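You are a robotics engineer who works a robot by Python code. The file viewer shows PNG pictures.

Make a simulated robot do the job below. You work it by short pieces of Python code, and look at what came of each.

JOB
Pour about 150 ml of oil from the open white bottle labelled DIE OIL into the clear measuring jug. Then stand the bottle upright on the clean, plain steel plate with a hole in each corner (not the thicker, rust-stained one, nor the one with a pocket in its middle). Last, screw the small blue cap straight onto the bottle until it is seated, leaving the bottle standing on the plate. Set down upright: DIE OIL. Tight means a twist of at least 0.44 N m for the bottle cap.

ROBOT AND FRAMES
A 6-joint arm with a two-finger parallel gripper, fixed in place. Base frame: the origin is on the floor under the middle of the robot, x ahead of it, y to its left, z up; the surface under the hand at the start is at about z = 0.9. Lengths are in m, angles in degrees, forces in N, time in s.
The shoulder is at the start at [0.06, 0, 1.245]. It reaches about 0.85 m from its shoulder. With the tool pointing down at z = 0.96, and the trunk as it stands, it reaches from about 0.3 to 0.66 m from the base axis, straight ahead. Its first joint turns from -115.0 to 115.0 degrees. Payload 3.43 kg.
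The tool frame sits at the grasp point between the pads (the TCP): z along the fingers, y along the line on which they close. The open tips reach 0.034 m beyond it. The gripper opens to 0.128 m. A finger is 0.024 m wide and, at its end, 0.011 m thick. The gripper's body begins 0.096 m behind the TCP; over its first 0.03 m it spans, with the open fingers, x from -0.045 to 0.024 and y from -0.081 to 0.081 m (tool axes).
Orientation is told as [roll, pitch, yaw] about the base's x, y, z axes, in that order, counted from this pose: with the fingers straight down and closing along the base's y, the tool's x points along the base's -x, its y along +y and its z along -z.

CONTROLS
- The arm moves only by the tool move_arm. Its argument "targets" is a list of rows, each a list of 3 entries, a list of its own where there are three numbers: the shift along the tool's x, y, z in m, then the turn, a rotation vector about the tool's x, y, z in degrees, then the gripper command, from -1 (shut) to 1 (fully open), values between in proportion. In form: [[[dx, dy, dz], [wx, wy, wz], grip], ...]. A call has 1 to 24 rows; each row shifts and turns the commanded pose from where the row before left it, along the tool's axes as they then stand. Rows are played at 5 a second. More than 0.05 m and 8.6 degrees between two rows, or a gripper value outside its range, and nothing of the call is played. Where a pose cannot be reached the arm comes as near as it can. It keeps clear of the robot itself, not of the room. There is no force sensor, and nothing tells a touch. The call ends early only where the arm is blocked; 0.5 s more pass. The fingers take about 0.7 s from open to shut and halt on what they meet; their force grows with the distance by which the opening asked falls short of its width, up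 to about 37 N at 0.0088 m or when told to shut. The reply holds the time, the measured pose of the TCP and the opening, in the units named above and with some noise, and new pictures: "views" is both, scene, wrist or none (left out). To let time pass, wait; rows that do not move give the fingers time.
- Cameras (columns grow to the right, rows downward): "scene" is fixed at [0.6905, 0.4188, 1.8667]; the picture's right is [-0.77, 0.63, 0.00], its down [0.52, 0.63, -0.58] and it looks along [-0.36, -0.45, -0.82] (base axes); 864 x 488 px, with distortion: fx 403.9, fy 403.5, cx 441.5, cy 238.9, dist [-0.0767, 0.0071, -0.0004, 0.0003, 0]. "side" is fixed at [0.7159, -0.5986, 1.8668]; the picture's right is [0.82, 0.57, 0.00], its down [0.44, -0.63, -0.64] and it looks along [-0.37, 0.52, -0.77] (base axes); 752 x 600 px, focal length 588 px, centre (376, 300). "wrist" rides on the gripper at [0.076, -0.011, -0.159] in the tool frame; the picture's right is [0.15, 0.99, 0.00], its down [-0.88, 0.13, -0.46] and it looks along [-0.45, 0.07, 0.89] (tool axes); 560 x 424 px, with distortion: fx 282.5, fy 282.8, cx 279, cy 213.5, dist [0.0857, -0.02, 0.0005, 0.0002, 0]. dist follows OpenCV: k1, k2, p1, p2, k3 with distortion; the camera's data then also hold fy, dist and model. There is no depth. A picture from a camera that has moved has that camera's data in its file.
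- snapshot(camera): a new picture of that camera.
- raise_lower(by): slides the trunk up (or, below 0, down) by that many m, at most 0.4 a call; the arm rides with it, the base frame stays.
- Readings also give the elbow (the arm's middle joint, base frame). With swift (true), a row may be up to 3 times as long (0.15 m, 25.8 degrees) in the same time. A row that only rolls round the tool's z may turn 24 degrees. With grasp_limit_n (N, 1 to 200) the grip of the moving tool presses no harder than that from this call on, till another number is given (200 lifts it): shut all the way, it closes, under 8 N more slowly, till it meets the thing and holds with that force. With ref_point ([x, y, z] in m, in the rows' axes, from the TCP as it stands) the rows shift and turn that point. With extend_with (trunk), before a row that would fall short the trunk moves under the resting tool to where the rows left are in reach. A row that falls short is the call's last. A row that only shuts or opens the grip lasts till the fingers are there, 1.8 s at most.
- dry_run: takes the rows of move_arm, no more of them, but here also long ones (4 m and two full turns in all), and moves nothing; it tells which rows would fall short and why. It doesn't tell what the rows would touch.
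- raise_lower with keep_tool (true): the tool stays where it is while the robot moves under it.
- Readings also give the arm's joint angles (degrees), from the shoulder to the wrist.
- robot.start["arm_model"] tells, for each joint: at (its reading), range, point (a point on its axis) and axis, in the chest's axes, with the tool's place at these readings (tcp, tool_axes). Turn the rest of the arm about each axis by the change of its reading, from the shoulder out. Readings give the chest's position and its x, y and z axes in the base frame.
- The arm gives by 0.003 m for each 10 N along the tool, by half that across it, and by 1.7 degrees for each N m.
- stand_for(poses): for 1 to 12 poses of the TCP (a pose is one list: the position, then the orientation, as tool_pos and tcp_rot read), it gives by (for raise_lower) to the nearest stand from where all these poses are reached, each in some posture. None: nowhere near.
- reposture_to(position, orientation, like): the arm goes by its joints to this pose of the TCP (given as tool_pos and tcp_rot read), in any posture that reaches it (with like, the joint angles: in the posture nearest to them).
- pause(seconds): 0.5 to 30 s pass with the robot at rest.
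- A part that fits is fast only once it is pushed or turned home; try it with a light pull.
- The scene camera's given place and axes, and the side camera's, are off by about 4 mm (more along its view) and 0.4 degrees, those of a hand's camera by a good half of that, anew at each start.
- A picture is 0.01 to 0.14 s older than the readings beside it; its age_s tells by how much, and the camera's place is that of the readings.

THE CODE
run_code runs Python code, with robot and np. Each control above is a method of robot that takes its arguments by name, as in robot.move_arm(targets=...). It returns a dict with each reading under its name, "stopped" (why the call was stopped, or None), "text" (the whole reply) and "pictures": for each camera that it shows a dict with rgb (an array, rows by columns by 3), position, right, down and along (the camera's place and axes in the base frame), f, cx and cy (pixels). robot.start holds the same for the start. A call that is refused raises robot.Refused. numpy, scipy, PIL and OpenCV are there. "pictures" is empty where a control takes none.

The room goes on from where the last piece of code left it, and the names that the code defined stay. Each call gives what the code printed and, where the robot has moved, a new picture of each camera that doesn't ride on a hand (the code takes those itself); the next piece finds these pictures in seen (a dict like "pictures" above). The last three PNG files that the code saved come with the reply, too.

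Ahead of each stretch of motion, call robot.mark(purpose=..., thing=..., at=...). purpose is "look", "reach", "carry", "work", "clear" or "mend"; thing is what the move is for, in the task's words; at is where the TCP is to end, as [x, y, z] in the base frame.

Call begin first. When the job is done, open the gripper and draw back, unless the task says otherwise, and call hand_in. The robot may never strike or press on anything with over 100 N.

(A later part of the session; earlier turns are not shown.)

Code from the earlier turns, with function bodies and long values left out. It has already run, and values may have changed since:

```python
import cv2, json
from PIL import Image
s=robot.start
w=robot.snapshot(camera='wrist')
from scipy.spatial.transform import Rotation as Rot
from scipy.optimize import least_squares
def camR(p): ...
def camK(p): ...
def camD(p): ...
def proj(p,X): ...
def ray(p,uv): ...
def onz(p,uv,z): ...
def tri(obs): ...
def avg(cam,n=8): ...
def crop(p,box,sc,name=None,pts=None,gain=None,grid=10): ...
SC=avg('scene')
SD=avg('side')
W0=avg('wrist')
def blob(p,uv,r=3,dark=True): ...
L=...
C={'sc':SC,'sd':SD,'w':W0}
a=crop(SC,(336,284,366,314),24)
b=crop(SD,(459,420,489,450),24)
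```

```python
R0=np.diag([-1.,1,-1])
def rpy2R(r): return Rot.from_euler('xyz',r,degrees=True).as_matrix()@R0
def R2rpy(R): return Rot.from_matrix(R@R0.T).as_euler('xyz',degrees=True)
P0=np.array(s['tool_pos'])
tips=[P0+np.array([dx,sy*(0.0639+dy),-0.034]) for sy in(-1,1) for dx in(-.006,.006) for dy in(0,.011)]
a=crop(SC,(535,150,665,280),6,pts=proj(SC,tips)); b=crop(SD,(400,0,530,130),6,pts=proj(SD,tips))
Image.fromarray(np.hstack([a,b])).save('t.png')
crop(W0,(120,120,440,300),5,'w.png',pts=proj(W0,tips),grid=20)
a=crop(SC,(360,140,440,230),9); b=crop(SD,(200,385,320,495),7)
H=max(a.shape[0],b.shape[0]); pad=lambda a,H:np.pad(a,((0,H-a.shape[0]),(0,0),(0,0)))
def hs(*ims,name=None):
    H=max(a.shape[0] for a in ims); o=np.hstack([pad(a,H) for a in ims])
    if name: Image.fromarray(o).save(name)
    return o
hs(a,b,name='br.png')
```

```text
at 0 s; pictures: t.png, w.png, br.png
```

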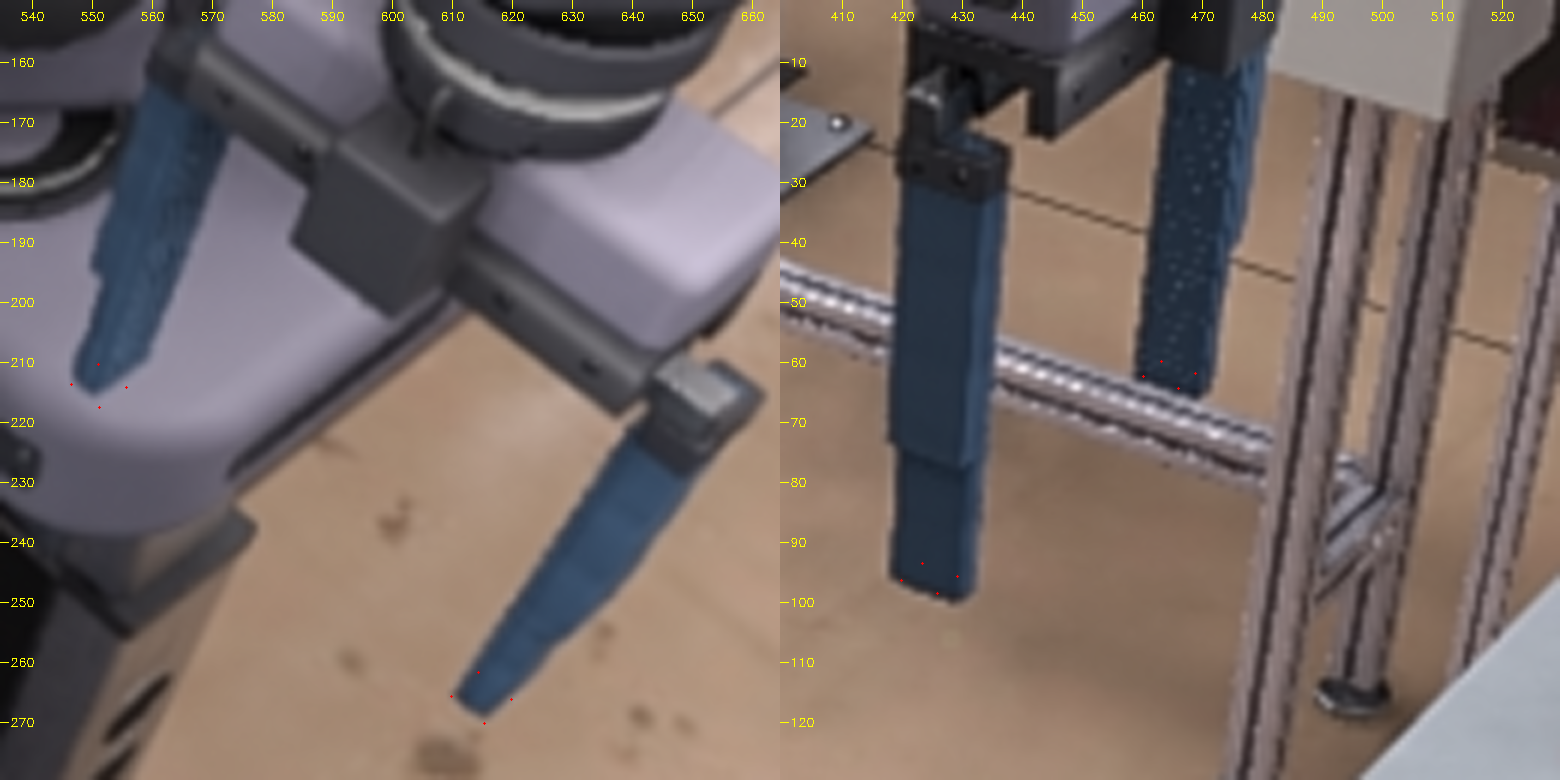

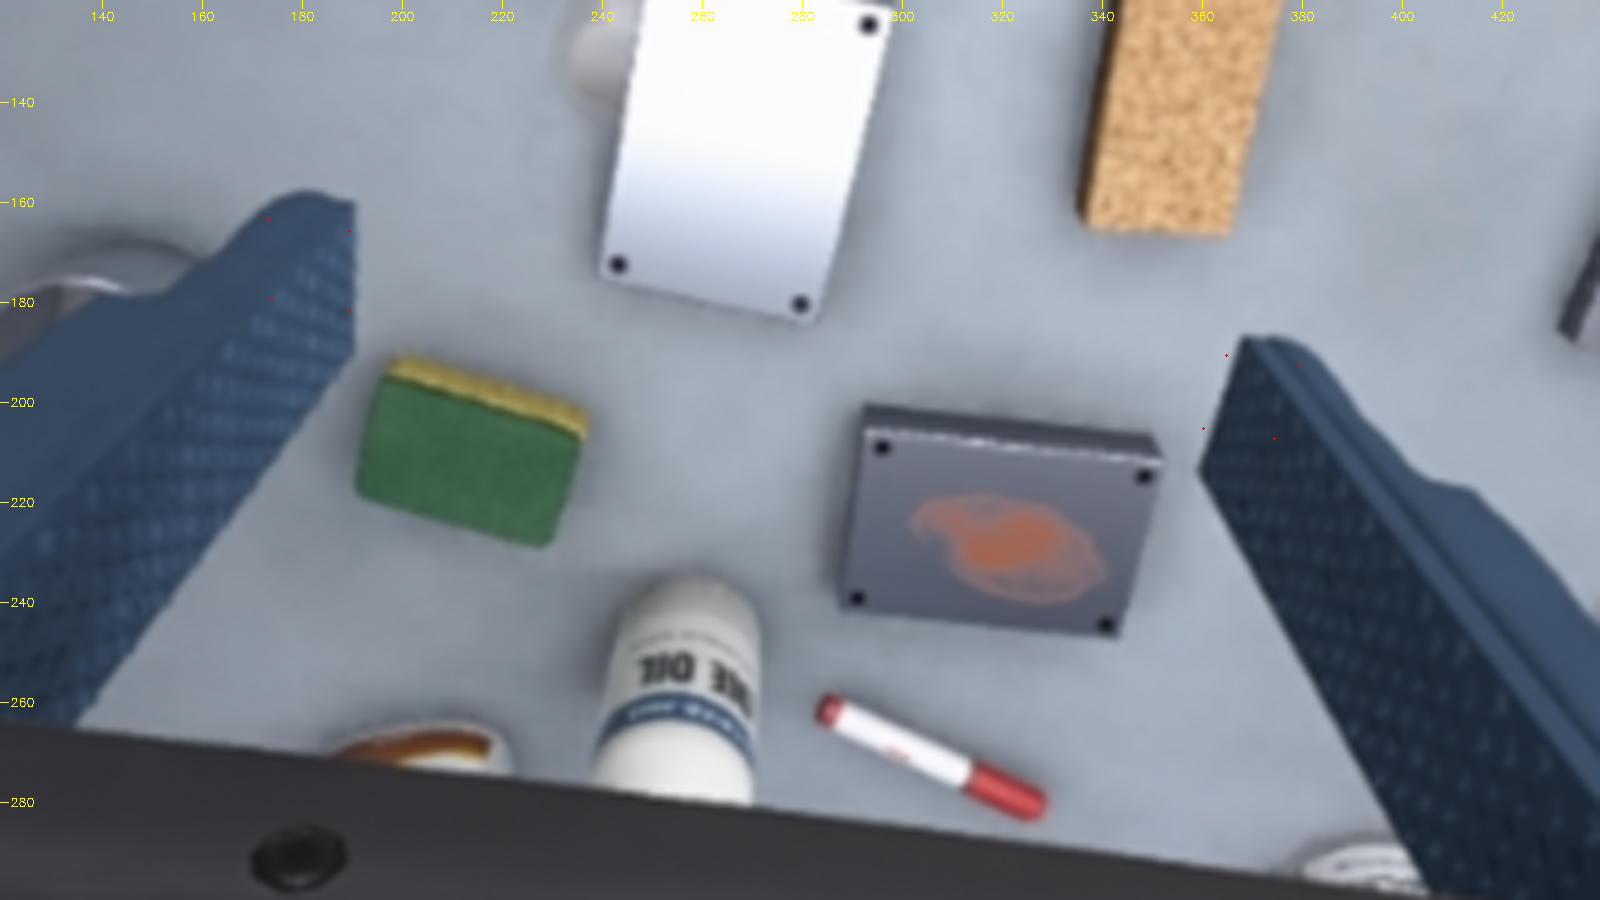

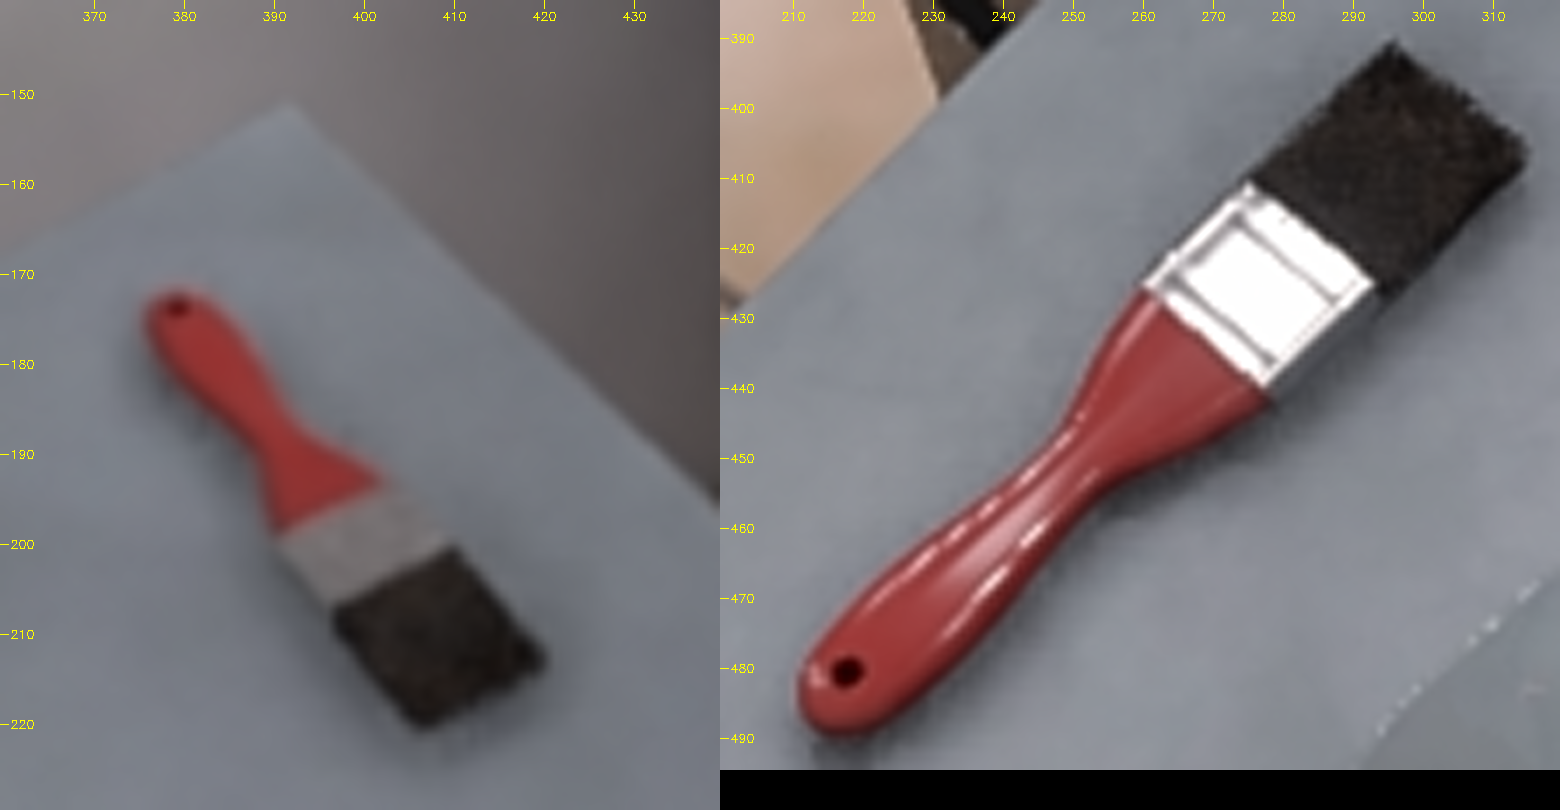

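```python
Rt0=rpy2R(s['tcp_rot'])
WP_nom=Rt0.T@(s['pictures']['wrist']['position']-P0); WR_nom=camR(s['pictures']['wrist'])@Rt0
print(WP_nom,WR_nom)
def adj(p,x):
    q=dict(p); q['position']=p['position']+x[:3]; M=camR(p)@Rot.from_rotvec(x[3:6]).as_matrix().T
    q['right'],q['down'],q['along']=M; return q
def wcam(p,P,R,x):
    q=dict(p); q['position']=P+R@(WP_nom+x[:3]); M=WR_nom@Rot.from_rotvec(x[3:6]).as_matrix().T@R.T
    q['right'],q['down'],q['along']=M; return q
WF={'w':(W0,P0,Rt0)}   # wrist frames
OBS=[]
for k,d in L.items():
    for c in d: OBS.append((k,c,np.array(d[c]),0.2))
OBS+=[('mouth0','sc',np.array((429.5,395.7)),.3),('mouth0','sd',np.array((586.7,248.8)),.3),
 ('jugb','sc',np.array((326.5,215.7)),.4),('jugb','sd',np.array((332.7,546.3)),.4),
 ('cap','sc',np.array((350.5,297.8)),.3),('cap','sd',np.array((473.9,432.7)),.3),
 ('brush','sc',blob(SC,(379.3,173.7),2),.25),('brush','sd',blob(SD,(217.7,480.5)),.25)]
# tool-fixed points: (frame, cam, (sx,sy), gap, uv, sigma)
TOBS=[('w','w',(1,-1),.1277,(190.5,160),.6),('w','w',(-1,-1),.1277,(190.3,189.5),.6),('w','w',(1,1),.1277,(368,187),.6),('w','w',(-1,1),.1277,(359.3,213.6),.6),
 ('w','sd',(1,1),.1277,(459,63),.8),('w','sd',(-1,1),.1277,(469.5,66),.8),('w','sc',(-1,-1),.1277,(550,215.5),.8),('w','sc',(1,-1),.1277,(559,209),.8),('w','sc',(-1,1),.1277,(610.2,265.5),.8)]
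LEVEL=[('A','B'),('A','C'),('A','D'),('rA','rB'),('rA','rC'),('rA','rD')]
def BA(verbose=True):
    global XS,XD,XW,PT,SCc,SDc,TIP
    names=sorted({o[0] for o in OBS}); fr=list(WF)
    def cams(x):
        c={'sc':adj(SC,x[:6]),'sd':adj(SD,x[6:12])}; poses={}
        for i,f in enumerate(fr):
            p,P,R=WF[f]; e=x[21+6*i:27+6*i]; poses[f]=(P+e[:3],Rot.from_rotvec(e[3:]).as_matrix()@R); c[f]=wcam(p,*poses[f],x[12:18])
        return c,poses
    n0=21+6*len(fr); c0,_=cams(np.zeros(n0))
    X0=[tri([(c0[o[1]],o[2]) for o in OBS if o[0]==n])[0] for n in names]
    def res(x,show=False):
        c,poses=cams(x); pt=dict(zip(names,x[n0:].reshape(-1,3))); r=[]
        for n,k,uv,sg in OBS:
            e=proj(c[k],pt[n])[0]-uv; r+=list(e/sg)
            if show and np.abs(e).max()>2*sg: print(n,k,e)
        for f,k,(sx,sy),gap,uv,sg in TOBS:
            P,R=poses[f]; e=proj(c[k],P+R@np.array([sx*(0.0095+x[18]),sy*(gap/2+x[19]),0.034+x[20]]))[0]-uv; r+=list(e/sg)
            if show and np.abs(e).max()>1.5*sg: print('tip',f,k,e)
        for a,b in LEVEL: r.append((pt[a][2]-pt[b][2])/0.0002)
        for o in(0,6): r+=list(x[o:o+3]/0.0035)+list(x[o+3:o+6]/np.radians(.3))
        r+=list(x[12:15]/0.002)+list(x[15:18]/np.radians(.2))+[x[18]/.002,x[19]/.0007,x[20]/.0007]
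        for i in range(len(fr)): e=x[21+6*i:27+6*i]; r+=list(e[:3]/0.0005)+list(e[3:]/np.radians(.08))
        return np.array(r)
    o=least_squares(res,np.r_[np.zeros(n0),np.ravel(X0)],x_scale=0.001); x=o.x
    res(x,verbose); XS,XD,XW,TIP=x[:6],x[6:12],x[12:18],x[18:21]; PT=dict(zip(names,x[n0:].reshape(-1,3)))
    SCc=adj(SC,XS);SDc=adj(SD,XD)
    sd=np.sqrt(np.diag(np.linalg.inv(o.jac.T@o.jac)))
    if verbose:
        print('cost',o.cost,len(o.fun)); 
        for nm,v in(('sc',XS),('sd',XD),('w',XW)): print(nm,v[:3]*1000,np.degrees(v[3:]))
        print('tip',TIP)
        for i,n in enumerate(names): print(n,PT[n],sd[n0+3*i:n0+3*i+3]*1000)
BA()
```

```text
[ 0.0764 -0.01   -0.1606] [[ 0.147   0.9891  0.002 ]
 [-0.8807  0.1318 -0.455 ]
 [-0.4503  0.0651  0.8905]]
cost 7.599886631466529 117
sc [ 1.2377 -0.1001 -1.8912] [ 0.258  -0.195   0.1981]
sd [-2.8439  0.2171 -0.5927] [ 0.1057 -0.022  -0.0156]
w [ 1.5939 -0.8124 -1.1173] [ 0.1642  0.0447 -0.2415]
tip [0.0017 0.0007 0.    ]
A [0.2726 0.2151 0.9187] [1.1418 1.0933 2.1509]
B [0.2786 0.2968 0.9187] [1.1302 1.1396 2.1597]
C [0.4002 0.2879 0.9187] [1.1415 1.1879 2.1536]
D [0.3943 0.2061 0.9187] [1.1478 1.1506 2.1503]
brush [ 0.2685 -0.4229  0.9144] [2.0447 2.1558 3.1152]
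cap [ 0.5778 -0.0993  0.9146] [1.6093 1.6835 2.3818]
jugb [ 0.4871 -0.3932  0.8976] [1.9647 2.1958 3.2333]
mouth0 [0.5924 0.2608 1.087 ] [1.2568 1.2054 1.7664]
pA [0.2613 0.6394 0.9191] [1.3509 1.9238 2.4699]
rA [0.4596 0.335  0.928 ] [1.1864 1.2342 2.2046]
rB [0.4557 0.4567 0.928 ] [1.2252 1.4372 2.2102]
rC [0.5376 0.4595 0.928 ] [1.33   1.5001 2.2137]
rD [0.5415 0.3376 0.928 ] [1.3302 1.3143 2.2132]
at 0 s; pictures: none, as the robot has not moved
```

```python
def circ(c,r,n=60,ax=(0,0,1)):
    ax=np.array(ax,float);ax/=np.linalg.norm(ax); e1=np.cross(ax,[0.3,1,0.01]) if abs(ax[1])<.8 else np.cross(ax,[1,0,0]); e1/=np.linalg.norm(e1); e2=np.cross(ax,e1)
    t=np.linspace(0,2*np.pi,n,endpoint=False)[:,None]; return np.array(c)+r*(np.cos(t)*e1+np.sin(t)*e2)
ZT=0.8987
W0c=wcam(W0,P0,Rt0,XW)
bx,by=PT['mouth0'][:2]
mod=np.vstack([circ((bx,by,1.087),0.0155,30),circ((bx,by,1.087),0.013,30),circ((bx,by,1.068),0.0175,30),circ((bx,by,1.03),0.036),circ((bx,by,ZT+.006),0.036)])
hs(crop(SC,(400,370,470,445),10,pts=proj(SCc,mod)),crop(SD,(535,235,610,335),8,pts=proj(SDc,mod)),crop(W0,(230,225,285,285),8,pts=proj(W0c,mod)),name='b.png')
# jug
rim=[(285,510),(286.5,503),(290,495),(296,486),(285,520),(287,528),(291,538),(297,545),(311,553),(320,554.7),(333,554.5),(342,551.3),(352,545.5),(365,529.5),(368.2,520),(369,508),(368,504),(366,495)]
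rim=[r for r in rim if r[1]>500]
jb=[(307.3,546),(332.5,519.5),(358.3,545),(332,573),(314,528),(351,528)]
def fitc(X):
    o=least_squares(lambda x:np.hypot(X[:,0]-x[0],X[:,1]-x[1])-x[2],[*X[:,:2].mean(0),.05]); return o.x,np.abs(o.fun).max()
print('base ring',fitc(onz(SDc,jb,ZT+.001)))
for z in(1.02,1.03,1.04,1.05,1.06): print(z,fitc(onz(SDc,rim,z)))
cx_,cy_=PT['cap'][:2]
mod=np.vstack([circ((cx_,cy_,0.9146),0.018,30),circ((cx_,cy_,ZT),0.018,30)])
hs(crop(SC,(336,284,366,314),24,pts=proj(SCc,mod)),crop(SD,(459,420,489,450),24,pts=proj(SDc,mod)),name='c.png')
print('spray head',tri([(SCc,(358,379.5)),(SDc,(631.5,268.5))]), 'spray base',onz(SDc,(589,392),ZT),onz(SCc,(366,402),ZT))
print('can top',tri([(SCc,(257.5,259)),(SDc,(527,516))]),'tin',tri([(SCc,(406,293)),(SDc,(451.5,351.5))]))
print('table corner',tri([(SCc,(391.7,150.7)),(SDc,(146.5,490))]))
print('chest pts',tri([(SCc,(527,218)),(SDc,(343,206))]))
```

```text
base ring (array([ 0.4869, -0.393 ,  0.0407]), np.float64(0.0009542537920097099))
1.02 (array([ 0.4794, -0.3853,  0.0606]), np.float64(0.0005300142212711634))
1.03 (array([ 0.4822, -0.3879,  0.0599]), np.float64(0.0005237508124344009))
1.04 (array([ 0.4849, -0.3904,  0.0592]), np.float64(0.0005174874036237842))
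1.05 (array([ 0.4877, -0.3929,  0.0584]), np.float64(0.0005112239948847422))
1.06 (array([ 0.4905, -0.3954,  0.0577]), np.float64(0.0005049605860175527))
spray head (array([0.6814, 0.1774, 1.1617]), [array([-0.,  0.]), array([-0., -0.])]) spray base [0.7134 0.1086 0.8987] [0.6913 0.1424 0.8987]
can top (array([ 0.7172, -0.2452,  1.063 ]), [array([-0.5,  0.3]), array([-0.9, -0.5])]) tin (array([0.4678, 0.0008, 0.9581]), [array([-0.3,  0.2]), array([-0.4, -0.3])])
table corner (array([ 0.1702, -0.5005,  0.898 ]), [array([-0.7,  0.7]), array([-1.5, -1.3])])
chest pts (array([0.157 , 0.0862, 1.0984]), [array([-0.1,  0.1]), array([-0.1, -0.1])])
at 0 s; pictures: b.png, c.png
```

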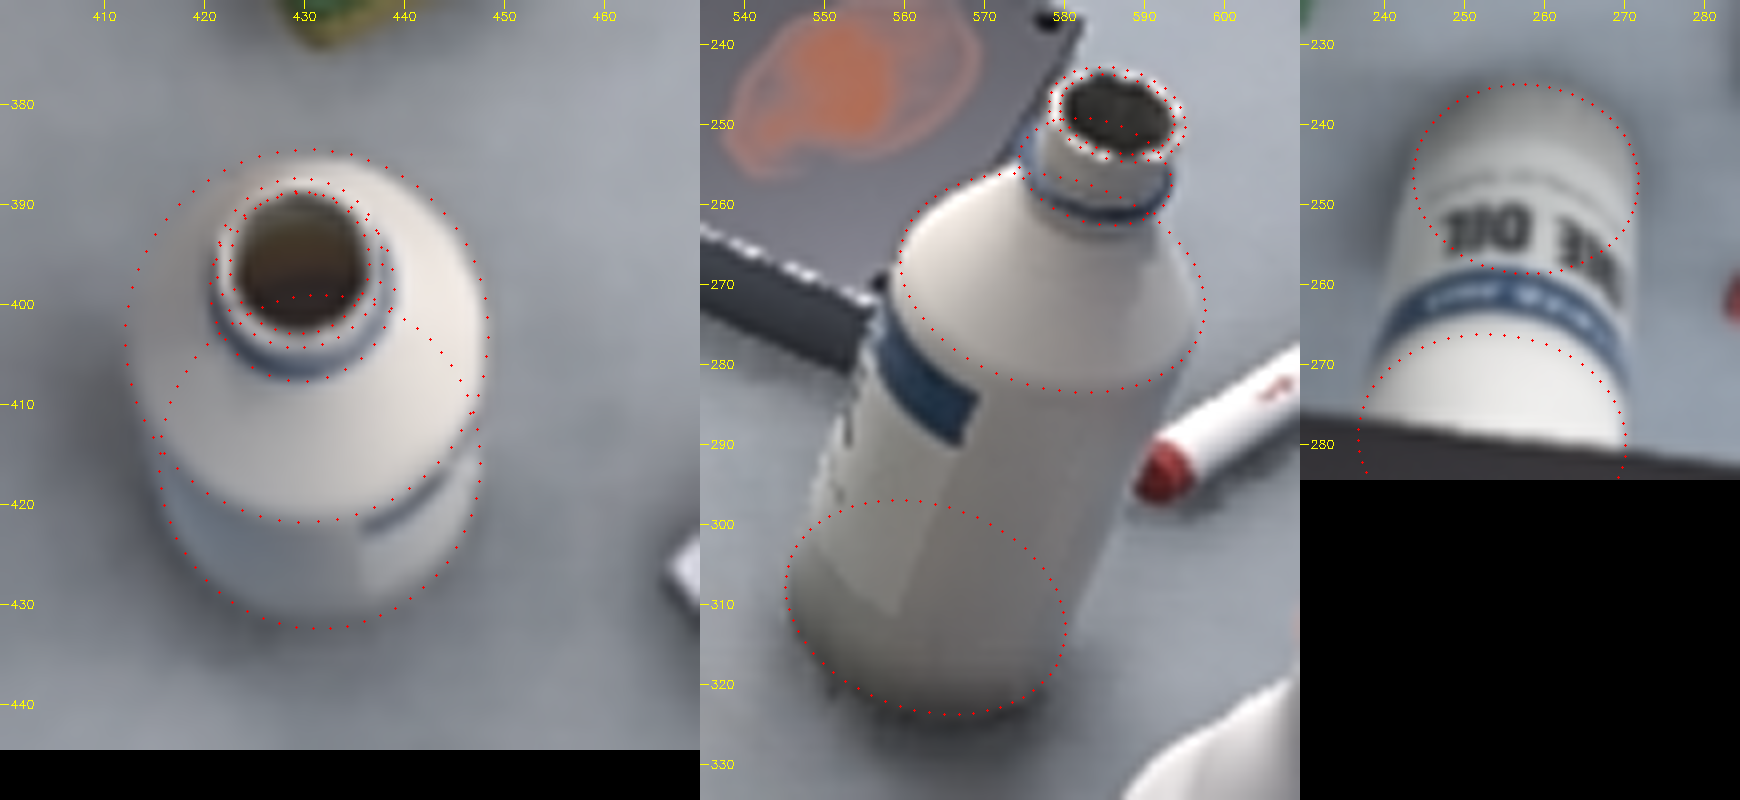

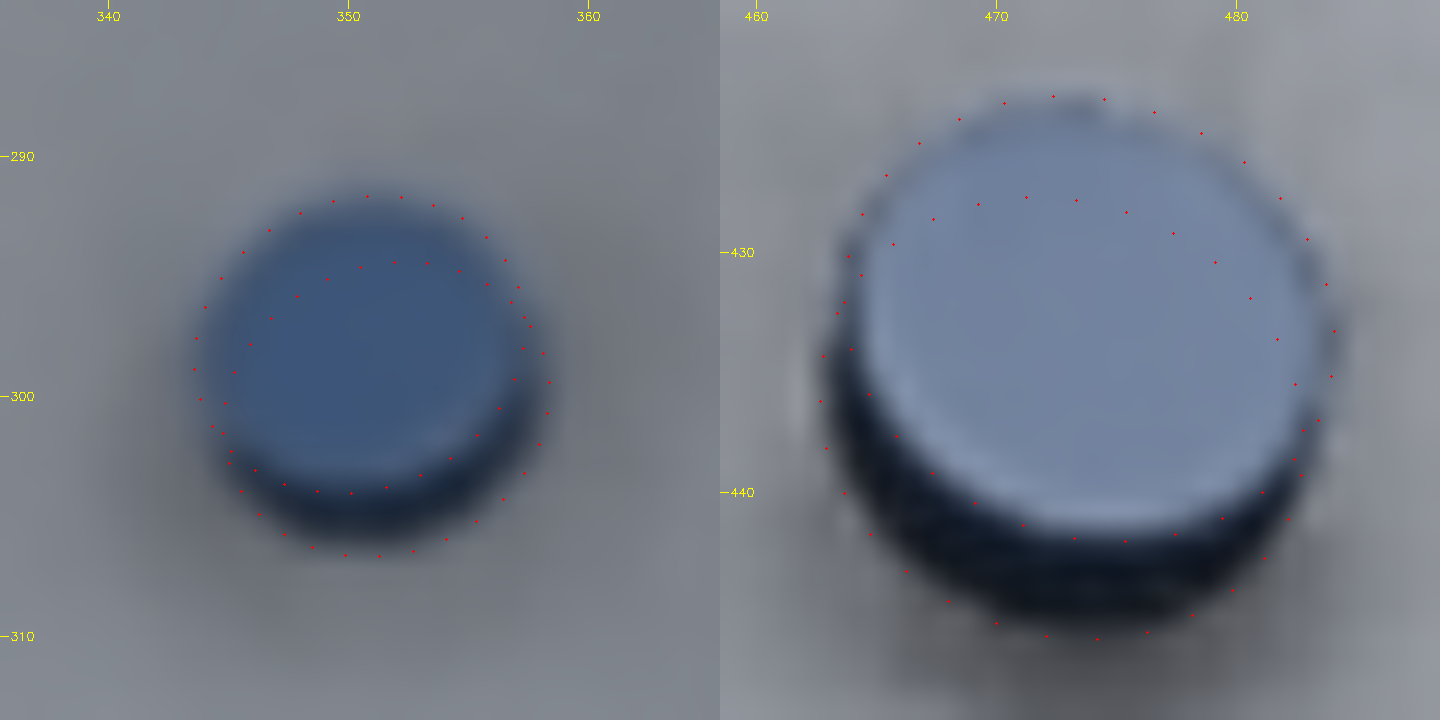

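```python
AM=s['arm_model']; q_at=np.array(AM['at']); JP=np.array(AM['point']); JA=np.array(AM['axis']); JR=np.array(AM['range'])
CH=np.array(s['chest position'])
TA=np.array(AM['tool_axes']).T; U,_,V=np.linalg.svd(TA); TA=U@V
def fk(q,ch=None,allp=False):
    ch=CH if ch is None else ch
    R=np.eye(3);t=np.zeros(3);pts=[]
    for i in range(7):
        pts.append(R@JP[i]+t+ch)
        if i==2: continue
        Ri=Rot.from_rotvec(JA[i]/np.linalg.norm(JA[i])*np.radians(q[i]-q_at[i])).as_matrix()
        t=t+R@(JP[i]-Ri@JP[i]);R=R@Ri
    out=(R@np.array(AM['tcp'])+t+ch,R@TA)
    return out+(np.array(pts),) if allp else out
IDX=[0,1,3,4,5,6]
def ik(P,R,q0,ch=None):
    def res(x):
        q=np.zeros(7);q[IDX]=x;p,r=fk(q,ch)
        return np.r_[(p-P)*1000,Rot.from_matrix(r@R.T).as_rotvec()*300,(x-np.array(q0)[IDX])*1e-3]
    o=least_squares(res,np.clip(np.array(q0,float)[IDX],JR[IDX,0]+.01,JR[IDX,1]-.01),bounds=(JR[IDX,0],JR[IDX,1]))
    q=np.zeros(7);q[IDX]=o.x;return q,np.linalg.norm(o.fun[:6])
def Rz(a): return Rot.from_euler('z',a,degrees=True).as_matrix()
def Rax(ax,a): ax=np.array(ax,float); return Rot.from_rotvec(ax/np.linalg.norm(ax)*np.radians(a)).as_matrix()
def Rside(az,pitch): return Rz(az)@Rax([0,1,0],-(90-pitch))@R0
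def hdir(az): return np.array([np.cos(np.radians(az)),np.sin(np.radians(az)),0])
PITCH=30; HG=0.088
B0=np.array([bx,by,ZT]); JUG=np.array([0.487,-0.393]); ZRIM=1.049
PL=np.mean([PT[k] for k in 'ABCD'],0); print('plate',PL)
azg=np.degrees(np.arctan2(by,bx-0.06)); print(azg)
def show(n,P,R,q0):
    q,e=ik(P,R,q0); p,r,pts=fk(q,allp=True); print(n,np.round(P,3),np.round(q,0),round(e,1),'elbow',np.round(pts[3],2),'wrist',np.round(pts[5],2)); return q
qg=show('grasp',B0+[0,0,HG],Rside(azg,PITCH),[-26,50,0,100,0,-40,0])
show('pre',B0+[0,0,HG]-0.09*Rside(azg,PITCH)[:,2],Rside(azg,PITCH),qg)
for az in(-20,0,60,75,90): show('place %d'%az,PL+[0,0,HG],Rside(az,PITCH),[-20,50,0,120,60 if az>40 else -60,-50,0])
# pour options
def pourpose(az,sgn,tilt,lip):
    h=hdir(az); side=sgn*np.cross([0,0,1],h)   # direction the mouth tips to
    Q=Rax(np.cross([0,0,1],side),tilt); P=np.array(lip)-Q@(side*0.014+np.array([0,0,0.188-HG]))
    return P,Q@Rside(az,PITCH)
for az,sgn in((-43,1),(-20,1),(-43,-1),(-70,-1),(-10,-1)):
    q=np.array([43,50,0,100,0,-40,0.]); side=sgn*np.cross([0,0,1],hdir(az))
    for t in(0,40,70,100):
        lip=np.r_[JUG,0]-side*(0.02 if t>0 else .11)+[0,0,1.075 if t>40 else 1.13]
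        q=show('pour %d %d %d'%(az,sgn,t),*pourpose(az,sgn,t,lip),q)
```

```text
plate [0.3364 0.2515 0.9187]
26.102690568367198
grasp [0.592 0.261 0.987] [-26.  53.   0. 111.   0. -44.  -0.] 0.0 elbow [0.29 0.11 1.39] wrist [0.4  0.17 1.11]
pre [0.522 0.227 1.032] [-26.  40.   0. 131.   0. -51.  -0.] 0.0 elbow [0.25 0.1  1.45] wrist [0.33 0.13 1.16]
place -20 [0.336 0.251 1.007] [-78.  47.   0. 122. 104. -62. -13.] 0.0 elbow [0.11 0.23 1.42] wrist [0.13 0.33 1.13]
place 0 [0.336 0.251 1.007] [-77.  44.   0. 138.  76. -60.   1.] 0.0 elbow [0.11 0.22 1.44] wrist [0.12 0.25 1.13]
place 60 [0.336 0.251 1.007] [-19.  47.   0. 147. -39. -71.  -9.] 23.2 elbow [0.29 0.08 1.42] wrist [0.25 0.06 1.12]
place 75 [0.336 0.251 1.007] [-11.  43.   0. 144. -61. -63.  -8.] 0.0 elbow [0.28 0.04 1.44] wrist [0.28 0.04 1.13]
place 90 [0.336 0.251 1.007] [ -7.  44.   0. 134. -84. -60.   3.] 0.0 elbow [0.29 0.03 1.43] wrist [0.34 0.03 1.13]
pour -43 1 0 [ 0.402 -0.484  1.03 ] [ 61.  46.   0. 112. -25. -40.  10.] 0.0 elbow [ 0.17 -0.21  1.42] wrist [ 0.24 -0.34  1.16]
pour -43 1 40 [ 0.422 -0.462  1.062] [ 45.  44.   0. 117.  23. -50. -52.] 0.0 elbow [ 0.22 -0.16  1.43] wrist [ 0.32 -0.26  1.16]
pour -43 1 70 [ 0.406 -0.48   1.054] [ 42.  55.   0. 112.  31. -69. -79.] 0.0 elbow [ 0.25 -0.18  1.39] wrist [ 0.33 -0.25  1.1 ]
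pour -43 1 100 [ 0.408 -0.478  1.106] [  41.   58.    0.  111.   31.  -85. -105.] 0.0 elbow [ 0.26 -0.18  1.37] wrist [ 0.33 -0.24  1.08]
pour -20 1 0 [ 0.445 -0.51   1.03 ] [ 67.  56.   0.  88. -74. -42.  40.] 0.0 elbow [ 0.16 -0.25  1.38] wrist [ 0.24 -0.44  1.16]
pour -20 1 40 [ 0.455 -0.482  1.062] [ 57.  47.   0. 109. -22. -45. -35.] 0.0 elbow [ 0.19 -0.2   1.42] wrist [ 0.28 -0.33  1.16]
pour -20 1 70 [ 0.446 -0.505  1.054] [ 55.  57.   0. 106.  -7. -64. -70.] 0.0 elbow [ 0.21 -0.22  1.38] wrist [ 0.28 -0.32  1.1 ]
pour -20 1 100 [ 0.447 -0.502  1.106] [ 54.  59.   0. 106.  -4. -80. -98.] 0.0 elbow [ 0.22 -0.22  1.37] wrist [ 0.29 -0.31  1.08]
pour -43 -1 0 [ 0.572 -0.302  1.03 ] [ 24.  47.   0. 112.  27. -40. -11.] 0.0 elbow [ 0.28 -0.1   1.42] wrist [ 0.41 -0.15  1.16]
pour -43 -1 40 [ 0.552 -0.324  1.062] [ 40.  44.   0. 117. -21. -50.  51.] 0.0 elbow [ 0.24 -0.15  1.43] wrist [ 0.34 -0.23  1.16]
pour -43 -1 70 [ 0.568 -0.306  1.054] [ 42.  55.   0. 112. -29. -69.  79.] 0.0 elbow [ 0.26 -0.18  1.39] wrist [ 0.33 -0.24  1.1 ]
pour -43 -1 100 [ 0.566 -0.308  1.106] [ 44.  58.   0. 111. -30. -85. 104.] 0.0 elbow [ 0.26 -0.19  1.37] wrist [ 0.32 -0.25  1.08]
pour -70 -1 0 [ 0.604 -0.351  1.03 ] [ 17.  59.   0.  82.  83. -44. -46.] 0.0 elbow [ 0.32 -0.08  1.37] wrist [ 0.53 -0.15  1.16]
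pour -70 -1 40 [ 0.576 -0.361  1.062] [ 27.  48.   0. 106.  31. -44.  30.] 0.0 elbow [ 0.28 -0.11  1.42] wrist [ 0.43 -0.18  1.16]
pour -70 -1 70 [ 0.599 -0.352  1.054] [ 28.  58.   0. 103.  15. -62.  68.] 0.0 elbow [ 0.3  -0.13  1.37] wrist [ 0.41 -0.19  1.1 ]
pour -70 -1 100 [ 0.596 -0.353  1.106] [ 29.  60.   0. 104.  12. -79.  95.] 0.0 elbow [ 0.3  -0.13  1.36] wrist [ 0.41 -0.19  1.08]
pour -10 -1 0 [ 0.509 -0.271  1.03 ] [ 45.  42.   0. 124. -41. -49.  10.] 0.0 elbow [ 0.22 -0.16  1.44] wrist [ 0.29 -0.23  1.16]
pour -10 -1 40 [ 0.503 -0.299  1.062] [ 58.  48.   0. 107. -80. -60.  71.] 0.0 elbow [ 0.19 -0.21  1.42] wrist [ 0.28 -0.34  1.16]
pour -10 -1 70 [ 0.508 -0.276  1.054] [ 59.  59.   0. 100. -82. -76.  93.] 0.0 elbow [ 0.2  -0.23  1.37] wrist [ 0.27 -0.35  1.1 ]
pour -10 -1 100 [ 0.507 -0.279  1.106] [ 60.  62.   0.  97. -78. -91. 119.] 0.0 elbow [ 0.2  -0.24  1.35] wrist [ 0.27 -0.36  1.08]
at 0 s; pictures: none, as the robot has not moved
```

```python
Rg=Rside(azg,PITCH); Pg=B0+[0,0,HG]; Ppre=Pg-0.10*Rg[:,2]
qpre=show('pre',Ppre,Rg,qg)
for t in np.linspace(0,1,9):
    p,r=fk(q_at+(qpre-q_at)*t); print(np.round(p,3),np.round(p+r[:,2]*.034,3))
print(R2rpy(Rg))
# bottle volume model
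def rin(h): return np.interp(h,[0,0.002,0.0021,0.006,0.128,0.135,0.160,0.165,0.188],[0,0,0.031,0.034,0.034,0.032,0.015,0.013,0.013])
g=np.mgrid[-0.035:0.035:0.0007,-0.035:0.035:0.0007,0.0003:0.188:0.0007].reshape(3,-1).T
g=g[np.hypot(g[:,0],g[:,1])<rin(g[:,2])]; dv=0.0007**3*1e6
def Vkeep(t,head=0):
    t=np.radians(t); return dv*np.sum((g[:,2]-0.188)*np.cos(t)-(g[:,0]-0.013)*np.sin(t)<head)
for t in (0,30,40,50,55,60,65,70,72,74,76,78,80,82,84,86,88,90,94,100): print(t,round(Vkeep(t)),round(Vkeep(t,.003)),end=' | ')
```

```text
pre [0.515 0.223 1.037] [-26.  38.   0. 134.   0. -52.  -0.] 0.0 elbow [0.25 0.09 1.46] wrist [0.32 0.13 1.16]
[0.261 0.268 1.349] [0.261 0.268 1.315]
[0.317 0.304 1.29 ] [0.32  0.307 1.256]
[0.37  0.325 1.234] [0.376 0.331 1.201]
[0.417 0.333 1.181] [0.426 0.341 1.15 ]
[0.456 0.328 1.135] [0.469 0.339 1.105]
[0.486 0.312 1.096] [0.503 0.325 1.069]
[0.506 0.288 1.066] [0.526 0.301 1.042]
[0.516 0.258 1.046] [0.539 0.271 1.025]
[0.515 0.223 1.037] [0.541 0.236 1.02 ]
[  0.     -60.      26.1027]
0 541 541 | 30 537 539 | 40 535 537 | 50 532 535 | 55 525 531 | 60 513 522 | 65 494 507 | 70 464 481 | 72 448 467 | 74 426 449 | 76 399 425 | 78 365 394 | 80 328 359 | 82 289 321 | 84 250 281 | 86 210 242 | 88 171 202 | 90 135 162 | 94 68 93 | 100 13 24 |
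at 0 s; pictures: none, as the robot has not moved
```

```python
def handpts(gap):
    f=[[sx*.012,sy*(gap/2+d),z] for sx in(-1,0,1) for sy in(-1,1) for d in(0,.014) for z in np.linspace(-.096,.034,14)]
    b=[[x,y,z] for x in(-.045,-.01,.024) for y in np.linspace(-.085,.085,9) for z in(-.096,-.126)]
    c=[[x,y,z] for x in(-.04,.03,.1) for y in(-.075,-.035,0,.035,.075) for z in(-.135,-.19)]
    return np.array(f+b+c)
def cyl_d(X,c,r,z1):
    dr=np.hypot(X[:,0]-c[0],X[:,1]-c[1])-r; dz=X[:,2]-z1
    return np.where((dr<0)&(dz<0),np.maximum(dr,dz),np.hypot(np.clip(dr,0,None),np.clip(dz,0,None))).min()
def bottle_d(X,B): return min(cyl_d(X,B,.035,B[2]+.14),cyl_d(X,B,.02,B[2]+.188))
HP=handpts(.128)
for back,up,pit in((.10,0,30),(.13,0,30),(.13,.02,30),(.13,.03,38),(.12,.04,40),(.14,.02,40)):
    R=Rside(azg,pit);P=Pg-back*Rg[:,2]+[0,0,up]; q=show('',P,R,qg)
    print('   min',min(bottle_d(HP@r.T+p,B0) for p,r in(fk(q_at+(q-q_at)*t) for t in np.linspace(0,1,40))))
from scipy.spatial.transform import Slerp
def rows_from(poses,grips,P,R):
    rows=[]
    for (p,r),g_ in zip(poses,grips):
        rows.append([list(map(float,R.T@(p-P))),list(map(float,Rot.from_matrix(R.T@r).as_rotvec(degrees=True))),float(g_)]);P,R=p,r
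    return rows
CMD=dict(P=P0.copy(),R=Rt0.copy(),g=1.0)
def rep(o):
    P=np.array(o['tool_pos']);R=rpy2R(o['tcp_rot'])
    print('t',o['time_s'],'stop',o['stopped'],'pos',P,'err mm',np.round((P-CMD['P'])*1000,1),'rot err',np.round(Rot.from_matrix(R@CMD['R'].T).as_rotvec(degrees=True),2),'gap',o['finger_gap'],'q',o['joint angles'],'chest',o['chest position'])
def play(poses,grips=None,**kw):
    global LAST
    if grips is None: grips=CMD['g']
    if np.isscalar(grips): grips=[grips]*len(poses)
    for i in range(0,len(poses),24):
        ps,gs=poses[i:i+24],grips[i:i+24]
        o=robot.move_arm(targets=rows_from(ps,gs,CMD['P'],CMD['R']),**kw); LAST=o
        CMD.update(P=np.array(ps[-1][0]),R=ps[-1][1],g=gs[-1]); rep(o)
        if o['stopped']: print(o['text']); raise RuntimeError('stopped')
    return o
def ease(n):
    t=np.arange(1,n+1)/n; return 0.5*(t*t*(3-2*t))+0.5*t
def line(P1,R1=None,n=5,frm=None,e=True):
    Pa,Ra=frm if frm is not None else (CMD['P'],CMD['R']); R1=Ra if R1 is None else R1
    w=Rot.from_matrix(Ra.T@R1).as_rotvec()
    return [(Pa+(np.array(P1)-Pa)*t,Ra@Rot.from_rotvec(w*t).as_matrix()) for t in (ease(n) if e else np.arange(1,n+1)/n)]
def gcmd(gap): return gap/0.064-1
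```

```text
[0.515 0.223 1.037] [-26.  38.   0. 134.   0. -52.  -0.] 0.0 elbow [0.25 0.09 1.46] wrist [0.32 0.13 1.16]
   min 0.0003792642369562435
 [0.491 0.211 1.052] [-26.  33.   0. 140.   0. -53.  -0.] 0.0 elbow [0.23 0.08 1.47] wrist [0.3  0.12 1.18]
   min 0.0220456879480342
 [0.491 0.211 1.072] [-26.  29.   0. 141.   0. -49.  -0.] 0.0 elbow [0.22 0.08 1.49] wrist [0.3  0.12 1.2 ]
   min 0.03406643684648404
 [0.491 0.211 1.082] [-26.  22.   0. 137.   0. -31.  -0.] 0.0 elbow [0.19 0.06 1.51] wrist [0.31 0.12 1.24]
   min 0.05466095110650588
 [0.499 0.215 1.087] [-26.  21.   0. 134.   0. -26.  -0.] 0.0 elbow [0.19 0.06 1.51] wrist [0.33 0.13 1.25]
   min 0.0521685792187878
 [0.484 0.208 1.077] [-26.  21.   0. 138.   0. -29.  -0.] 0.0 elbow [0.19 0.06 1.51] wrist [0.31 0.12 1.24]
   min 0.05900775398403359
at 0 s; pictures: none, as the robot has not moved
```

```python
R=Rside(azg,38);P=Pg-.13*Rg[:,2]+[0,0,.03]; q,_=ik(P,R,qg)
robot.mark(purpose='reach',thing='white bottle labelled DIE OIL',at=list(map(float,Pg)))
o=robot.reposture_to(position=list(map(float,P)),orientation=list(map(float,R2rpy(R))),like=list(map(float,q)))
CMD.update(P=P,R=R); rep(o); print(o['text'])
def wframe(name,o,n=4):
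    p=avg('wrist',n)
    Rm=camR(p).T@WR_nom; Pm=p['position']-Rm@WP_nom
    Pj,Rj=fk(np.array(o['joint angles']),np.array(o['chest position']))
    print('cam-derived',Pm,'read',o['tool_pos'],'fk',Pj,'cmd',CMD['P'],'rot cam-vs-cmd',Rot.from_matrix(Rm@CMD['R'].T).as_rotvec(degrees=True))
    WF[name]=(p,Pm,Rm); return wcam(p,Pm,Rm,XW)
W1=wframe('w1',o)
def botmod(B,ax=np.array([0,0,1.])): return np.vstack([circ(B+ax*h,r,40,ax) for h,r in((.005,.035),(.13,.035),(.169,.017),(.188,.0148))])
crop(W1,(0,0,560,330),3,'w.png',pts=proj(W1,np.vstack([botmod(B0)]+[PT[k] for k in('rA','rB','rC','rD','cap')])),grid=20)
```

```text
t 3.7 stop None pos [0.4905 0.21   1.0806] err mm [-0.8 -1.3 -1.1] rot err [ 0.11  0.05 -0.05] gap 0.1277 q [-26.0, 21.9, 0.0, 137.5, -0.2, -31.3, 0.2] chest [-0.0001, -0.0006, 1.2447]
time_s: 3.7
tool_pos: [0.4905, 0.21, 1.0806]
tcp_rot: [0.2, -52.0, 25.9]
finger_gap: 0.1277
joint angles: [-26.0, 21.9, 0.0, 137.5, -0.2, -31.3, 0.2]
elbow: [0.1891, 0.0641, 1.5077]
trunk travel left (down, up): [-0.925, 0.065]
chest position: [-0.0001, -0.0006, 1.2447]
chest axes: [[1.0, 0.0, 0.0], [0.0, 1.0, 0.0001], [0.0, -0.0001, 1.0]]
cam-derived [0.4914 0.2095 1.0804] read [0.4905, 0.21, 1.0806] fk [0.4912 0.2104 1.0811] cmd [0.4913 0.2113 1.0817] rot cam-vs-cmd [0.1192 0.1699 0.0413]
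at 4 s; pictures: scene, side, w.png
```

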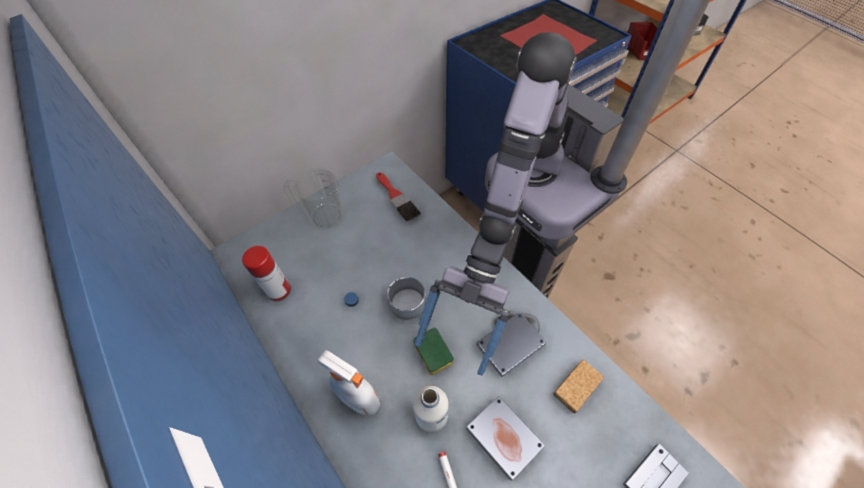

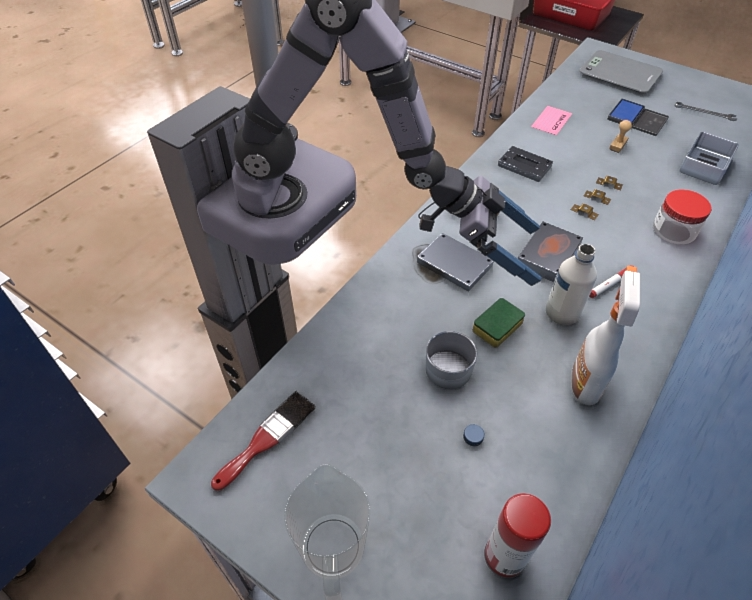

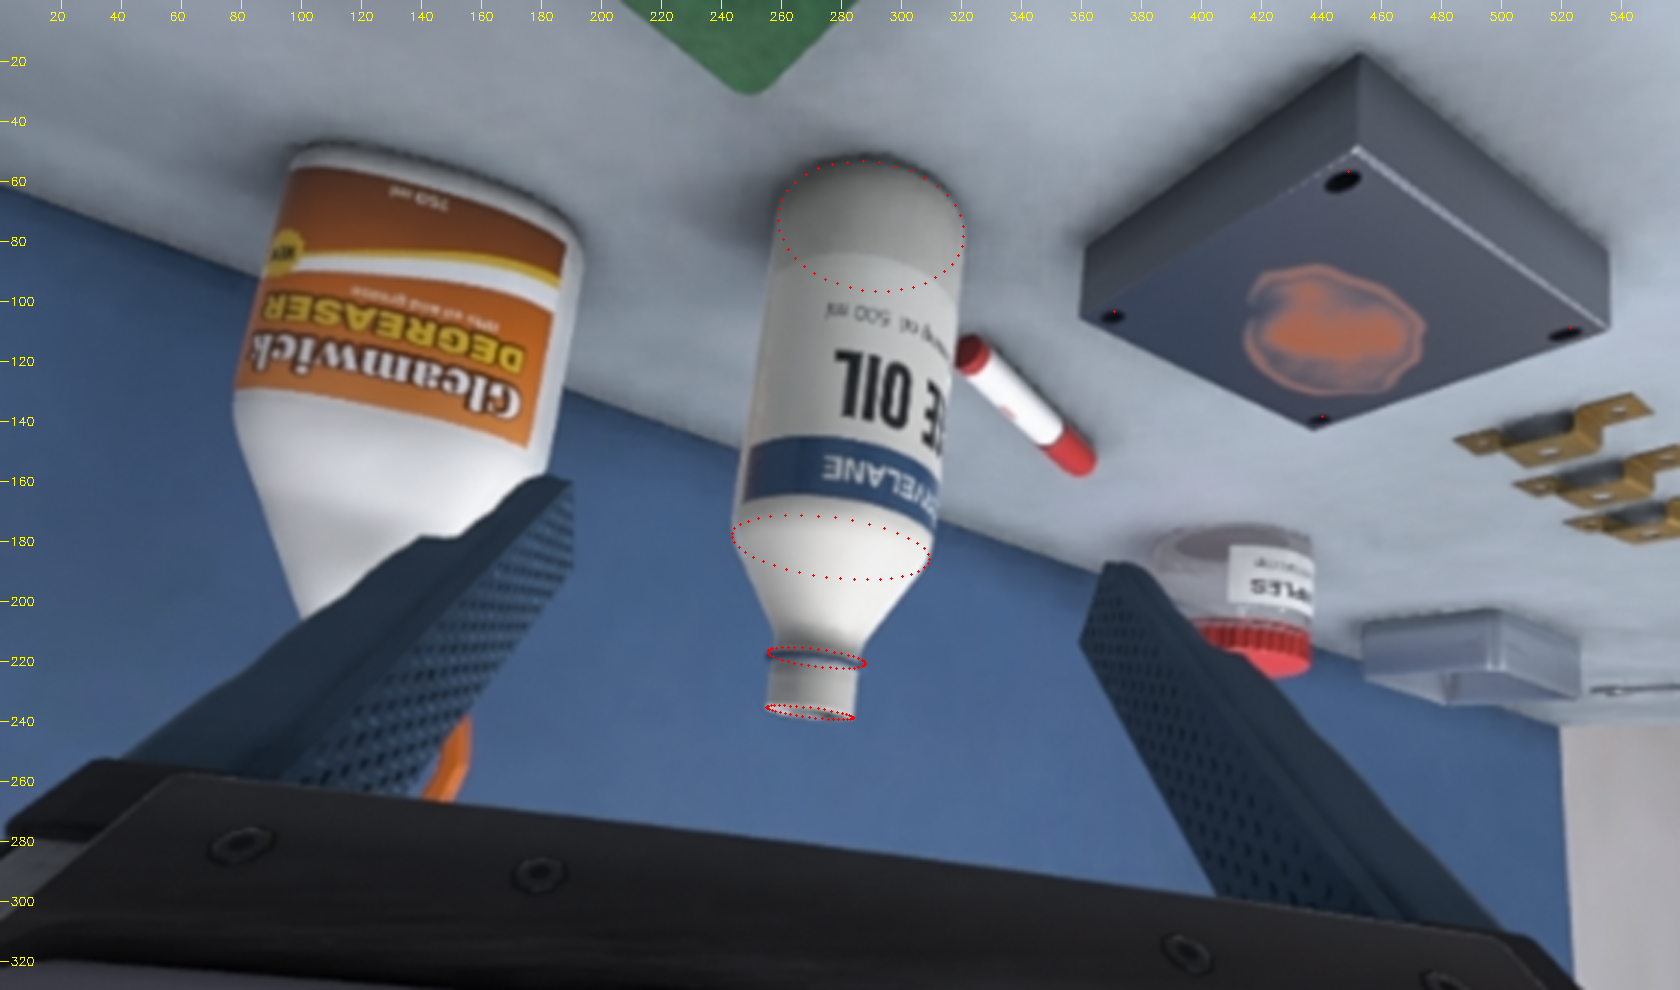

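```python
for k,uv in(('rA',(447,60)),('rB',(521,111)),('rC',(439.3,139.7)),('rD',(370.5,105))):
    b=blob(W1,uv,5 if k=='rA' else 4); print(k,b); OBS.append((k,'w1',b if k!='rC' else np.array(uv),.5))
OBS.append(('mouth0','w1',np.array((269.8,237.2)),.4))
BA()
W1=wcam(*WF['w1'],XW); ZT=PT['A'][2]-0.02
B0=np.r_[PT['mouth0'][:2],ZT]
crop(W1,(230,160,320,250),12,'w.png',pts=proj(W1,botmod(B0)))
```

```text
rA [447.3623  59.9696]
rB [521.3754 111.0023]
rC [439.3827 139.5391]
rD [370.5089 105.2981]
cost 9.362961106624669 133
sc [ 1.7372  0.5101 -1.1045] [ 0.2647 -0.1951  0.2508]
sd [-2.4025 -0.7756 -1.5476] [ 0.2214 -0.0433 -0.0037]
w [ 2.1761 -1.0411 -1.939 ] [ 0.1294 -0.0495 -0.2886]
tip [ 0.0017  0.0009 -0.0002]
A [0.2735 0.2155 0.9198] [0.9044 0.8661 1.2849]
B [0.2794 0.2972 0.9198] [0.8764 0.9232 1.2964]
C [0.401  0.2884 0.9198] [0.8704 0.9324 1.2845]
D [0.3951 0.2065 0.9198] [0.9047 0.8689 1.2867]
brush [ 0.27   -0.4224  0.9152] [1.798  1.5425 2.5986]
cap [ 0.5787 -0.0987  0.9153] [1.4272 1.1299 1.7781]
jugb [ 0.4883 -0.3926  0.8985] [1.8238 1.4902 2.7347]
mouth0 [0.5929 0.2616 1.0871] [0.9649 0.7826 0.7766]
pA [0.2618 0.6396 0.9204] [1.041  1.5861 1.7234]
rA [0.4604 0.3355 0.9295] [0.8406 0.9535 1.1457]
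rB [0.4563 0.4572 0.9295] [0.8492 1.1863 1.1575]
rC [0.5382 0.46   0.9295] [0.9272 1.2269 1.1543]
rD [0.5422 0.3382 0.9295] [0.9714 1.0045 1.1521]
at 4 s; pictures: w.png
```

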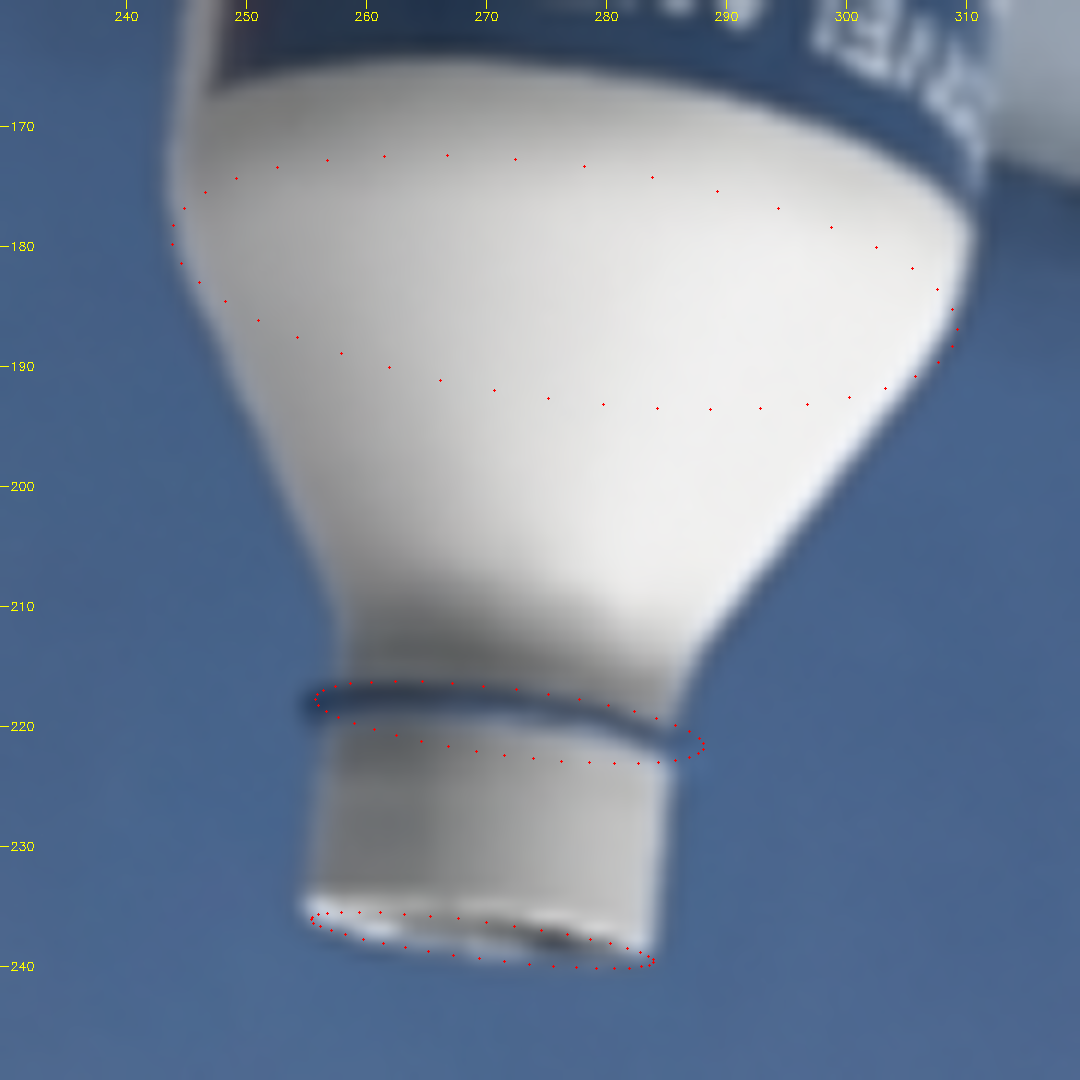

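```python
ZT=0.8998; HB=0.1873
Pg=B0+[0,0,HG]
ps=line(Pg+[0,0,0.0005],Rg,n=7)
gs=list(np.linspace(1,gcmd(0.098),7))
print(min(bottle_d(handpts((g_+1)*.064)@r.T+p,B0) for (p,r),g_ in zip(ps,gs)))
o=play(ps+[ps[-1]],gs+[-1],grasp_limit_n=30)
W2=wframe('w2',o)
crop(W2,(0,0,560,330),3,'w.png',pts=proj(W2,botmod(B0)),grid=20)
a=avg('scene',4);b=avg('side',4)
hs(crop(a,(400,340,500,445),8,pts=proj(SCc,botmod(B0))),crop(b,(490,225,610,335),8,pts=proj(SDc,botmod(B0))),name='b.png')
```

```text
0.014006593137327147
t 6.6 stop None pos [0.5932 0.2613 0.9896] err mm [ 0.3 -0.3  1.3] rot err [-0.04  0.09 -0.1 ] gap 0.0708 q [-26.1, 53.1, 0.0, 110.7, -0.1, -43.7, 0.1] chest [-0.0002, -0.0004, 1.2447]
cam-derived [0.5938 0.2602 0.9882] read [0.5932, 0.2613, 0.9896] fk [0.5929 0.2612 0.988 ] cmd [0.5929 0.2616 0.9883] rot cam-vs-cmd [0.0941 0.0413 0.0738]
at 7 s; pictures: scene, side, w.png, b.png
```

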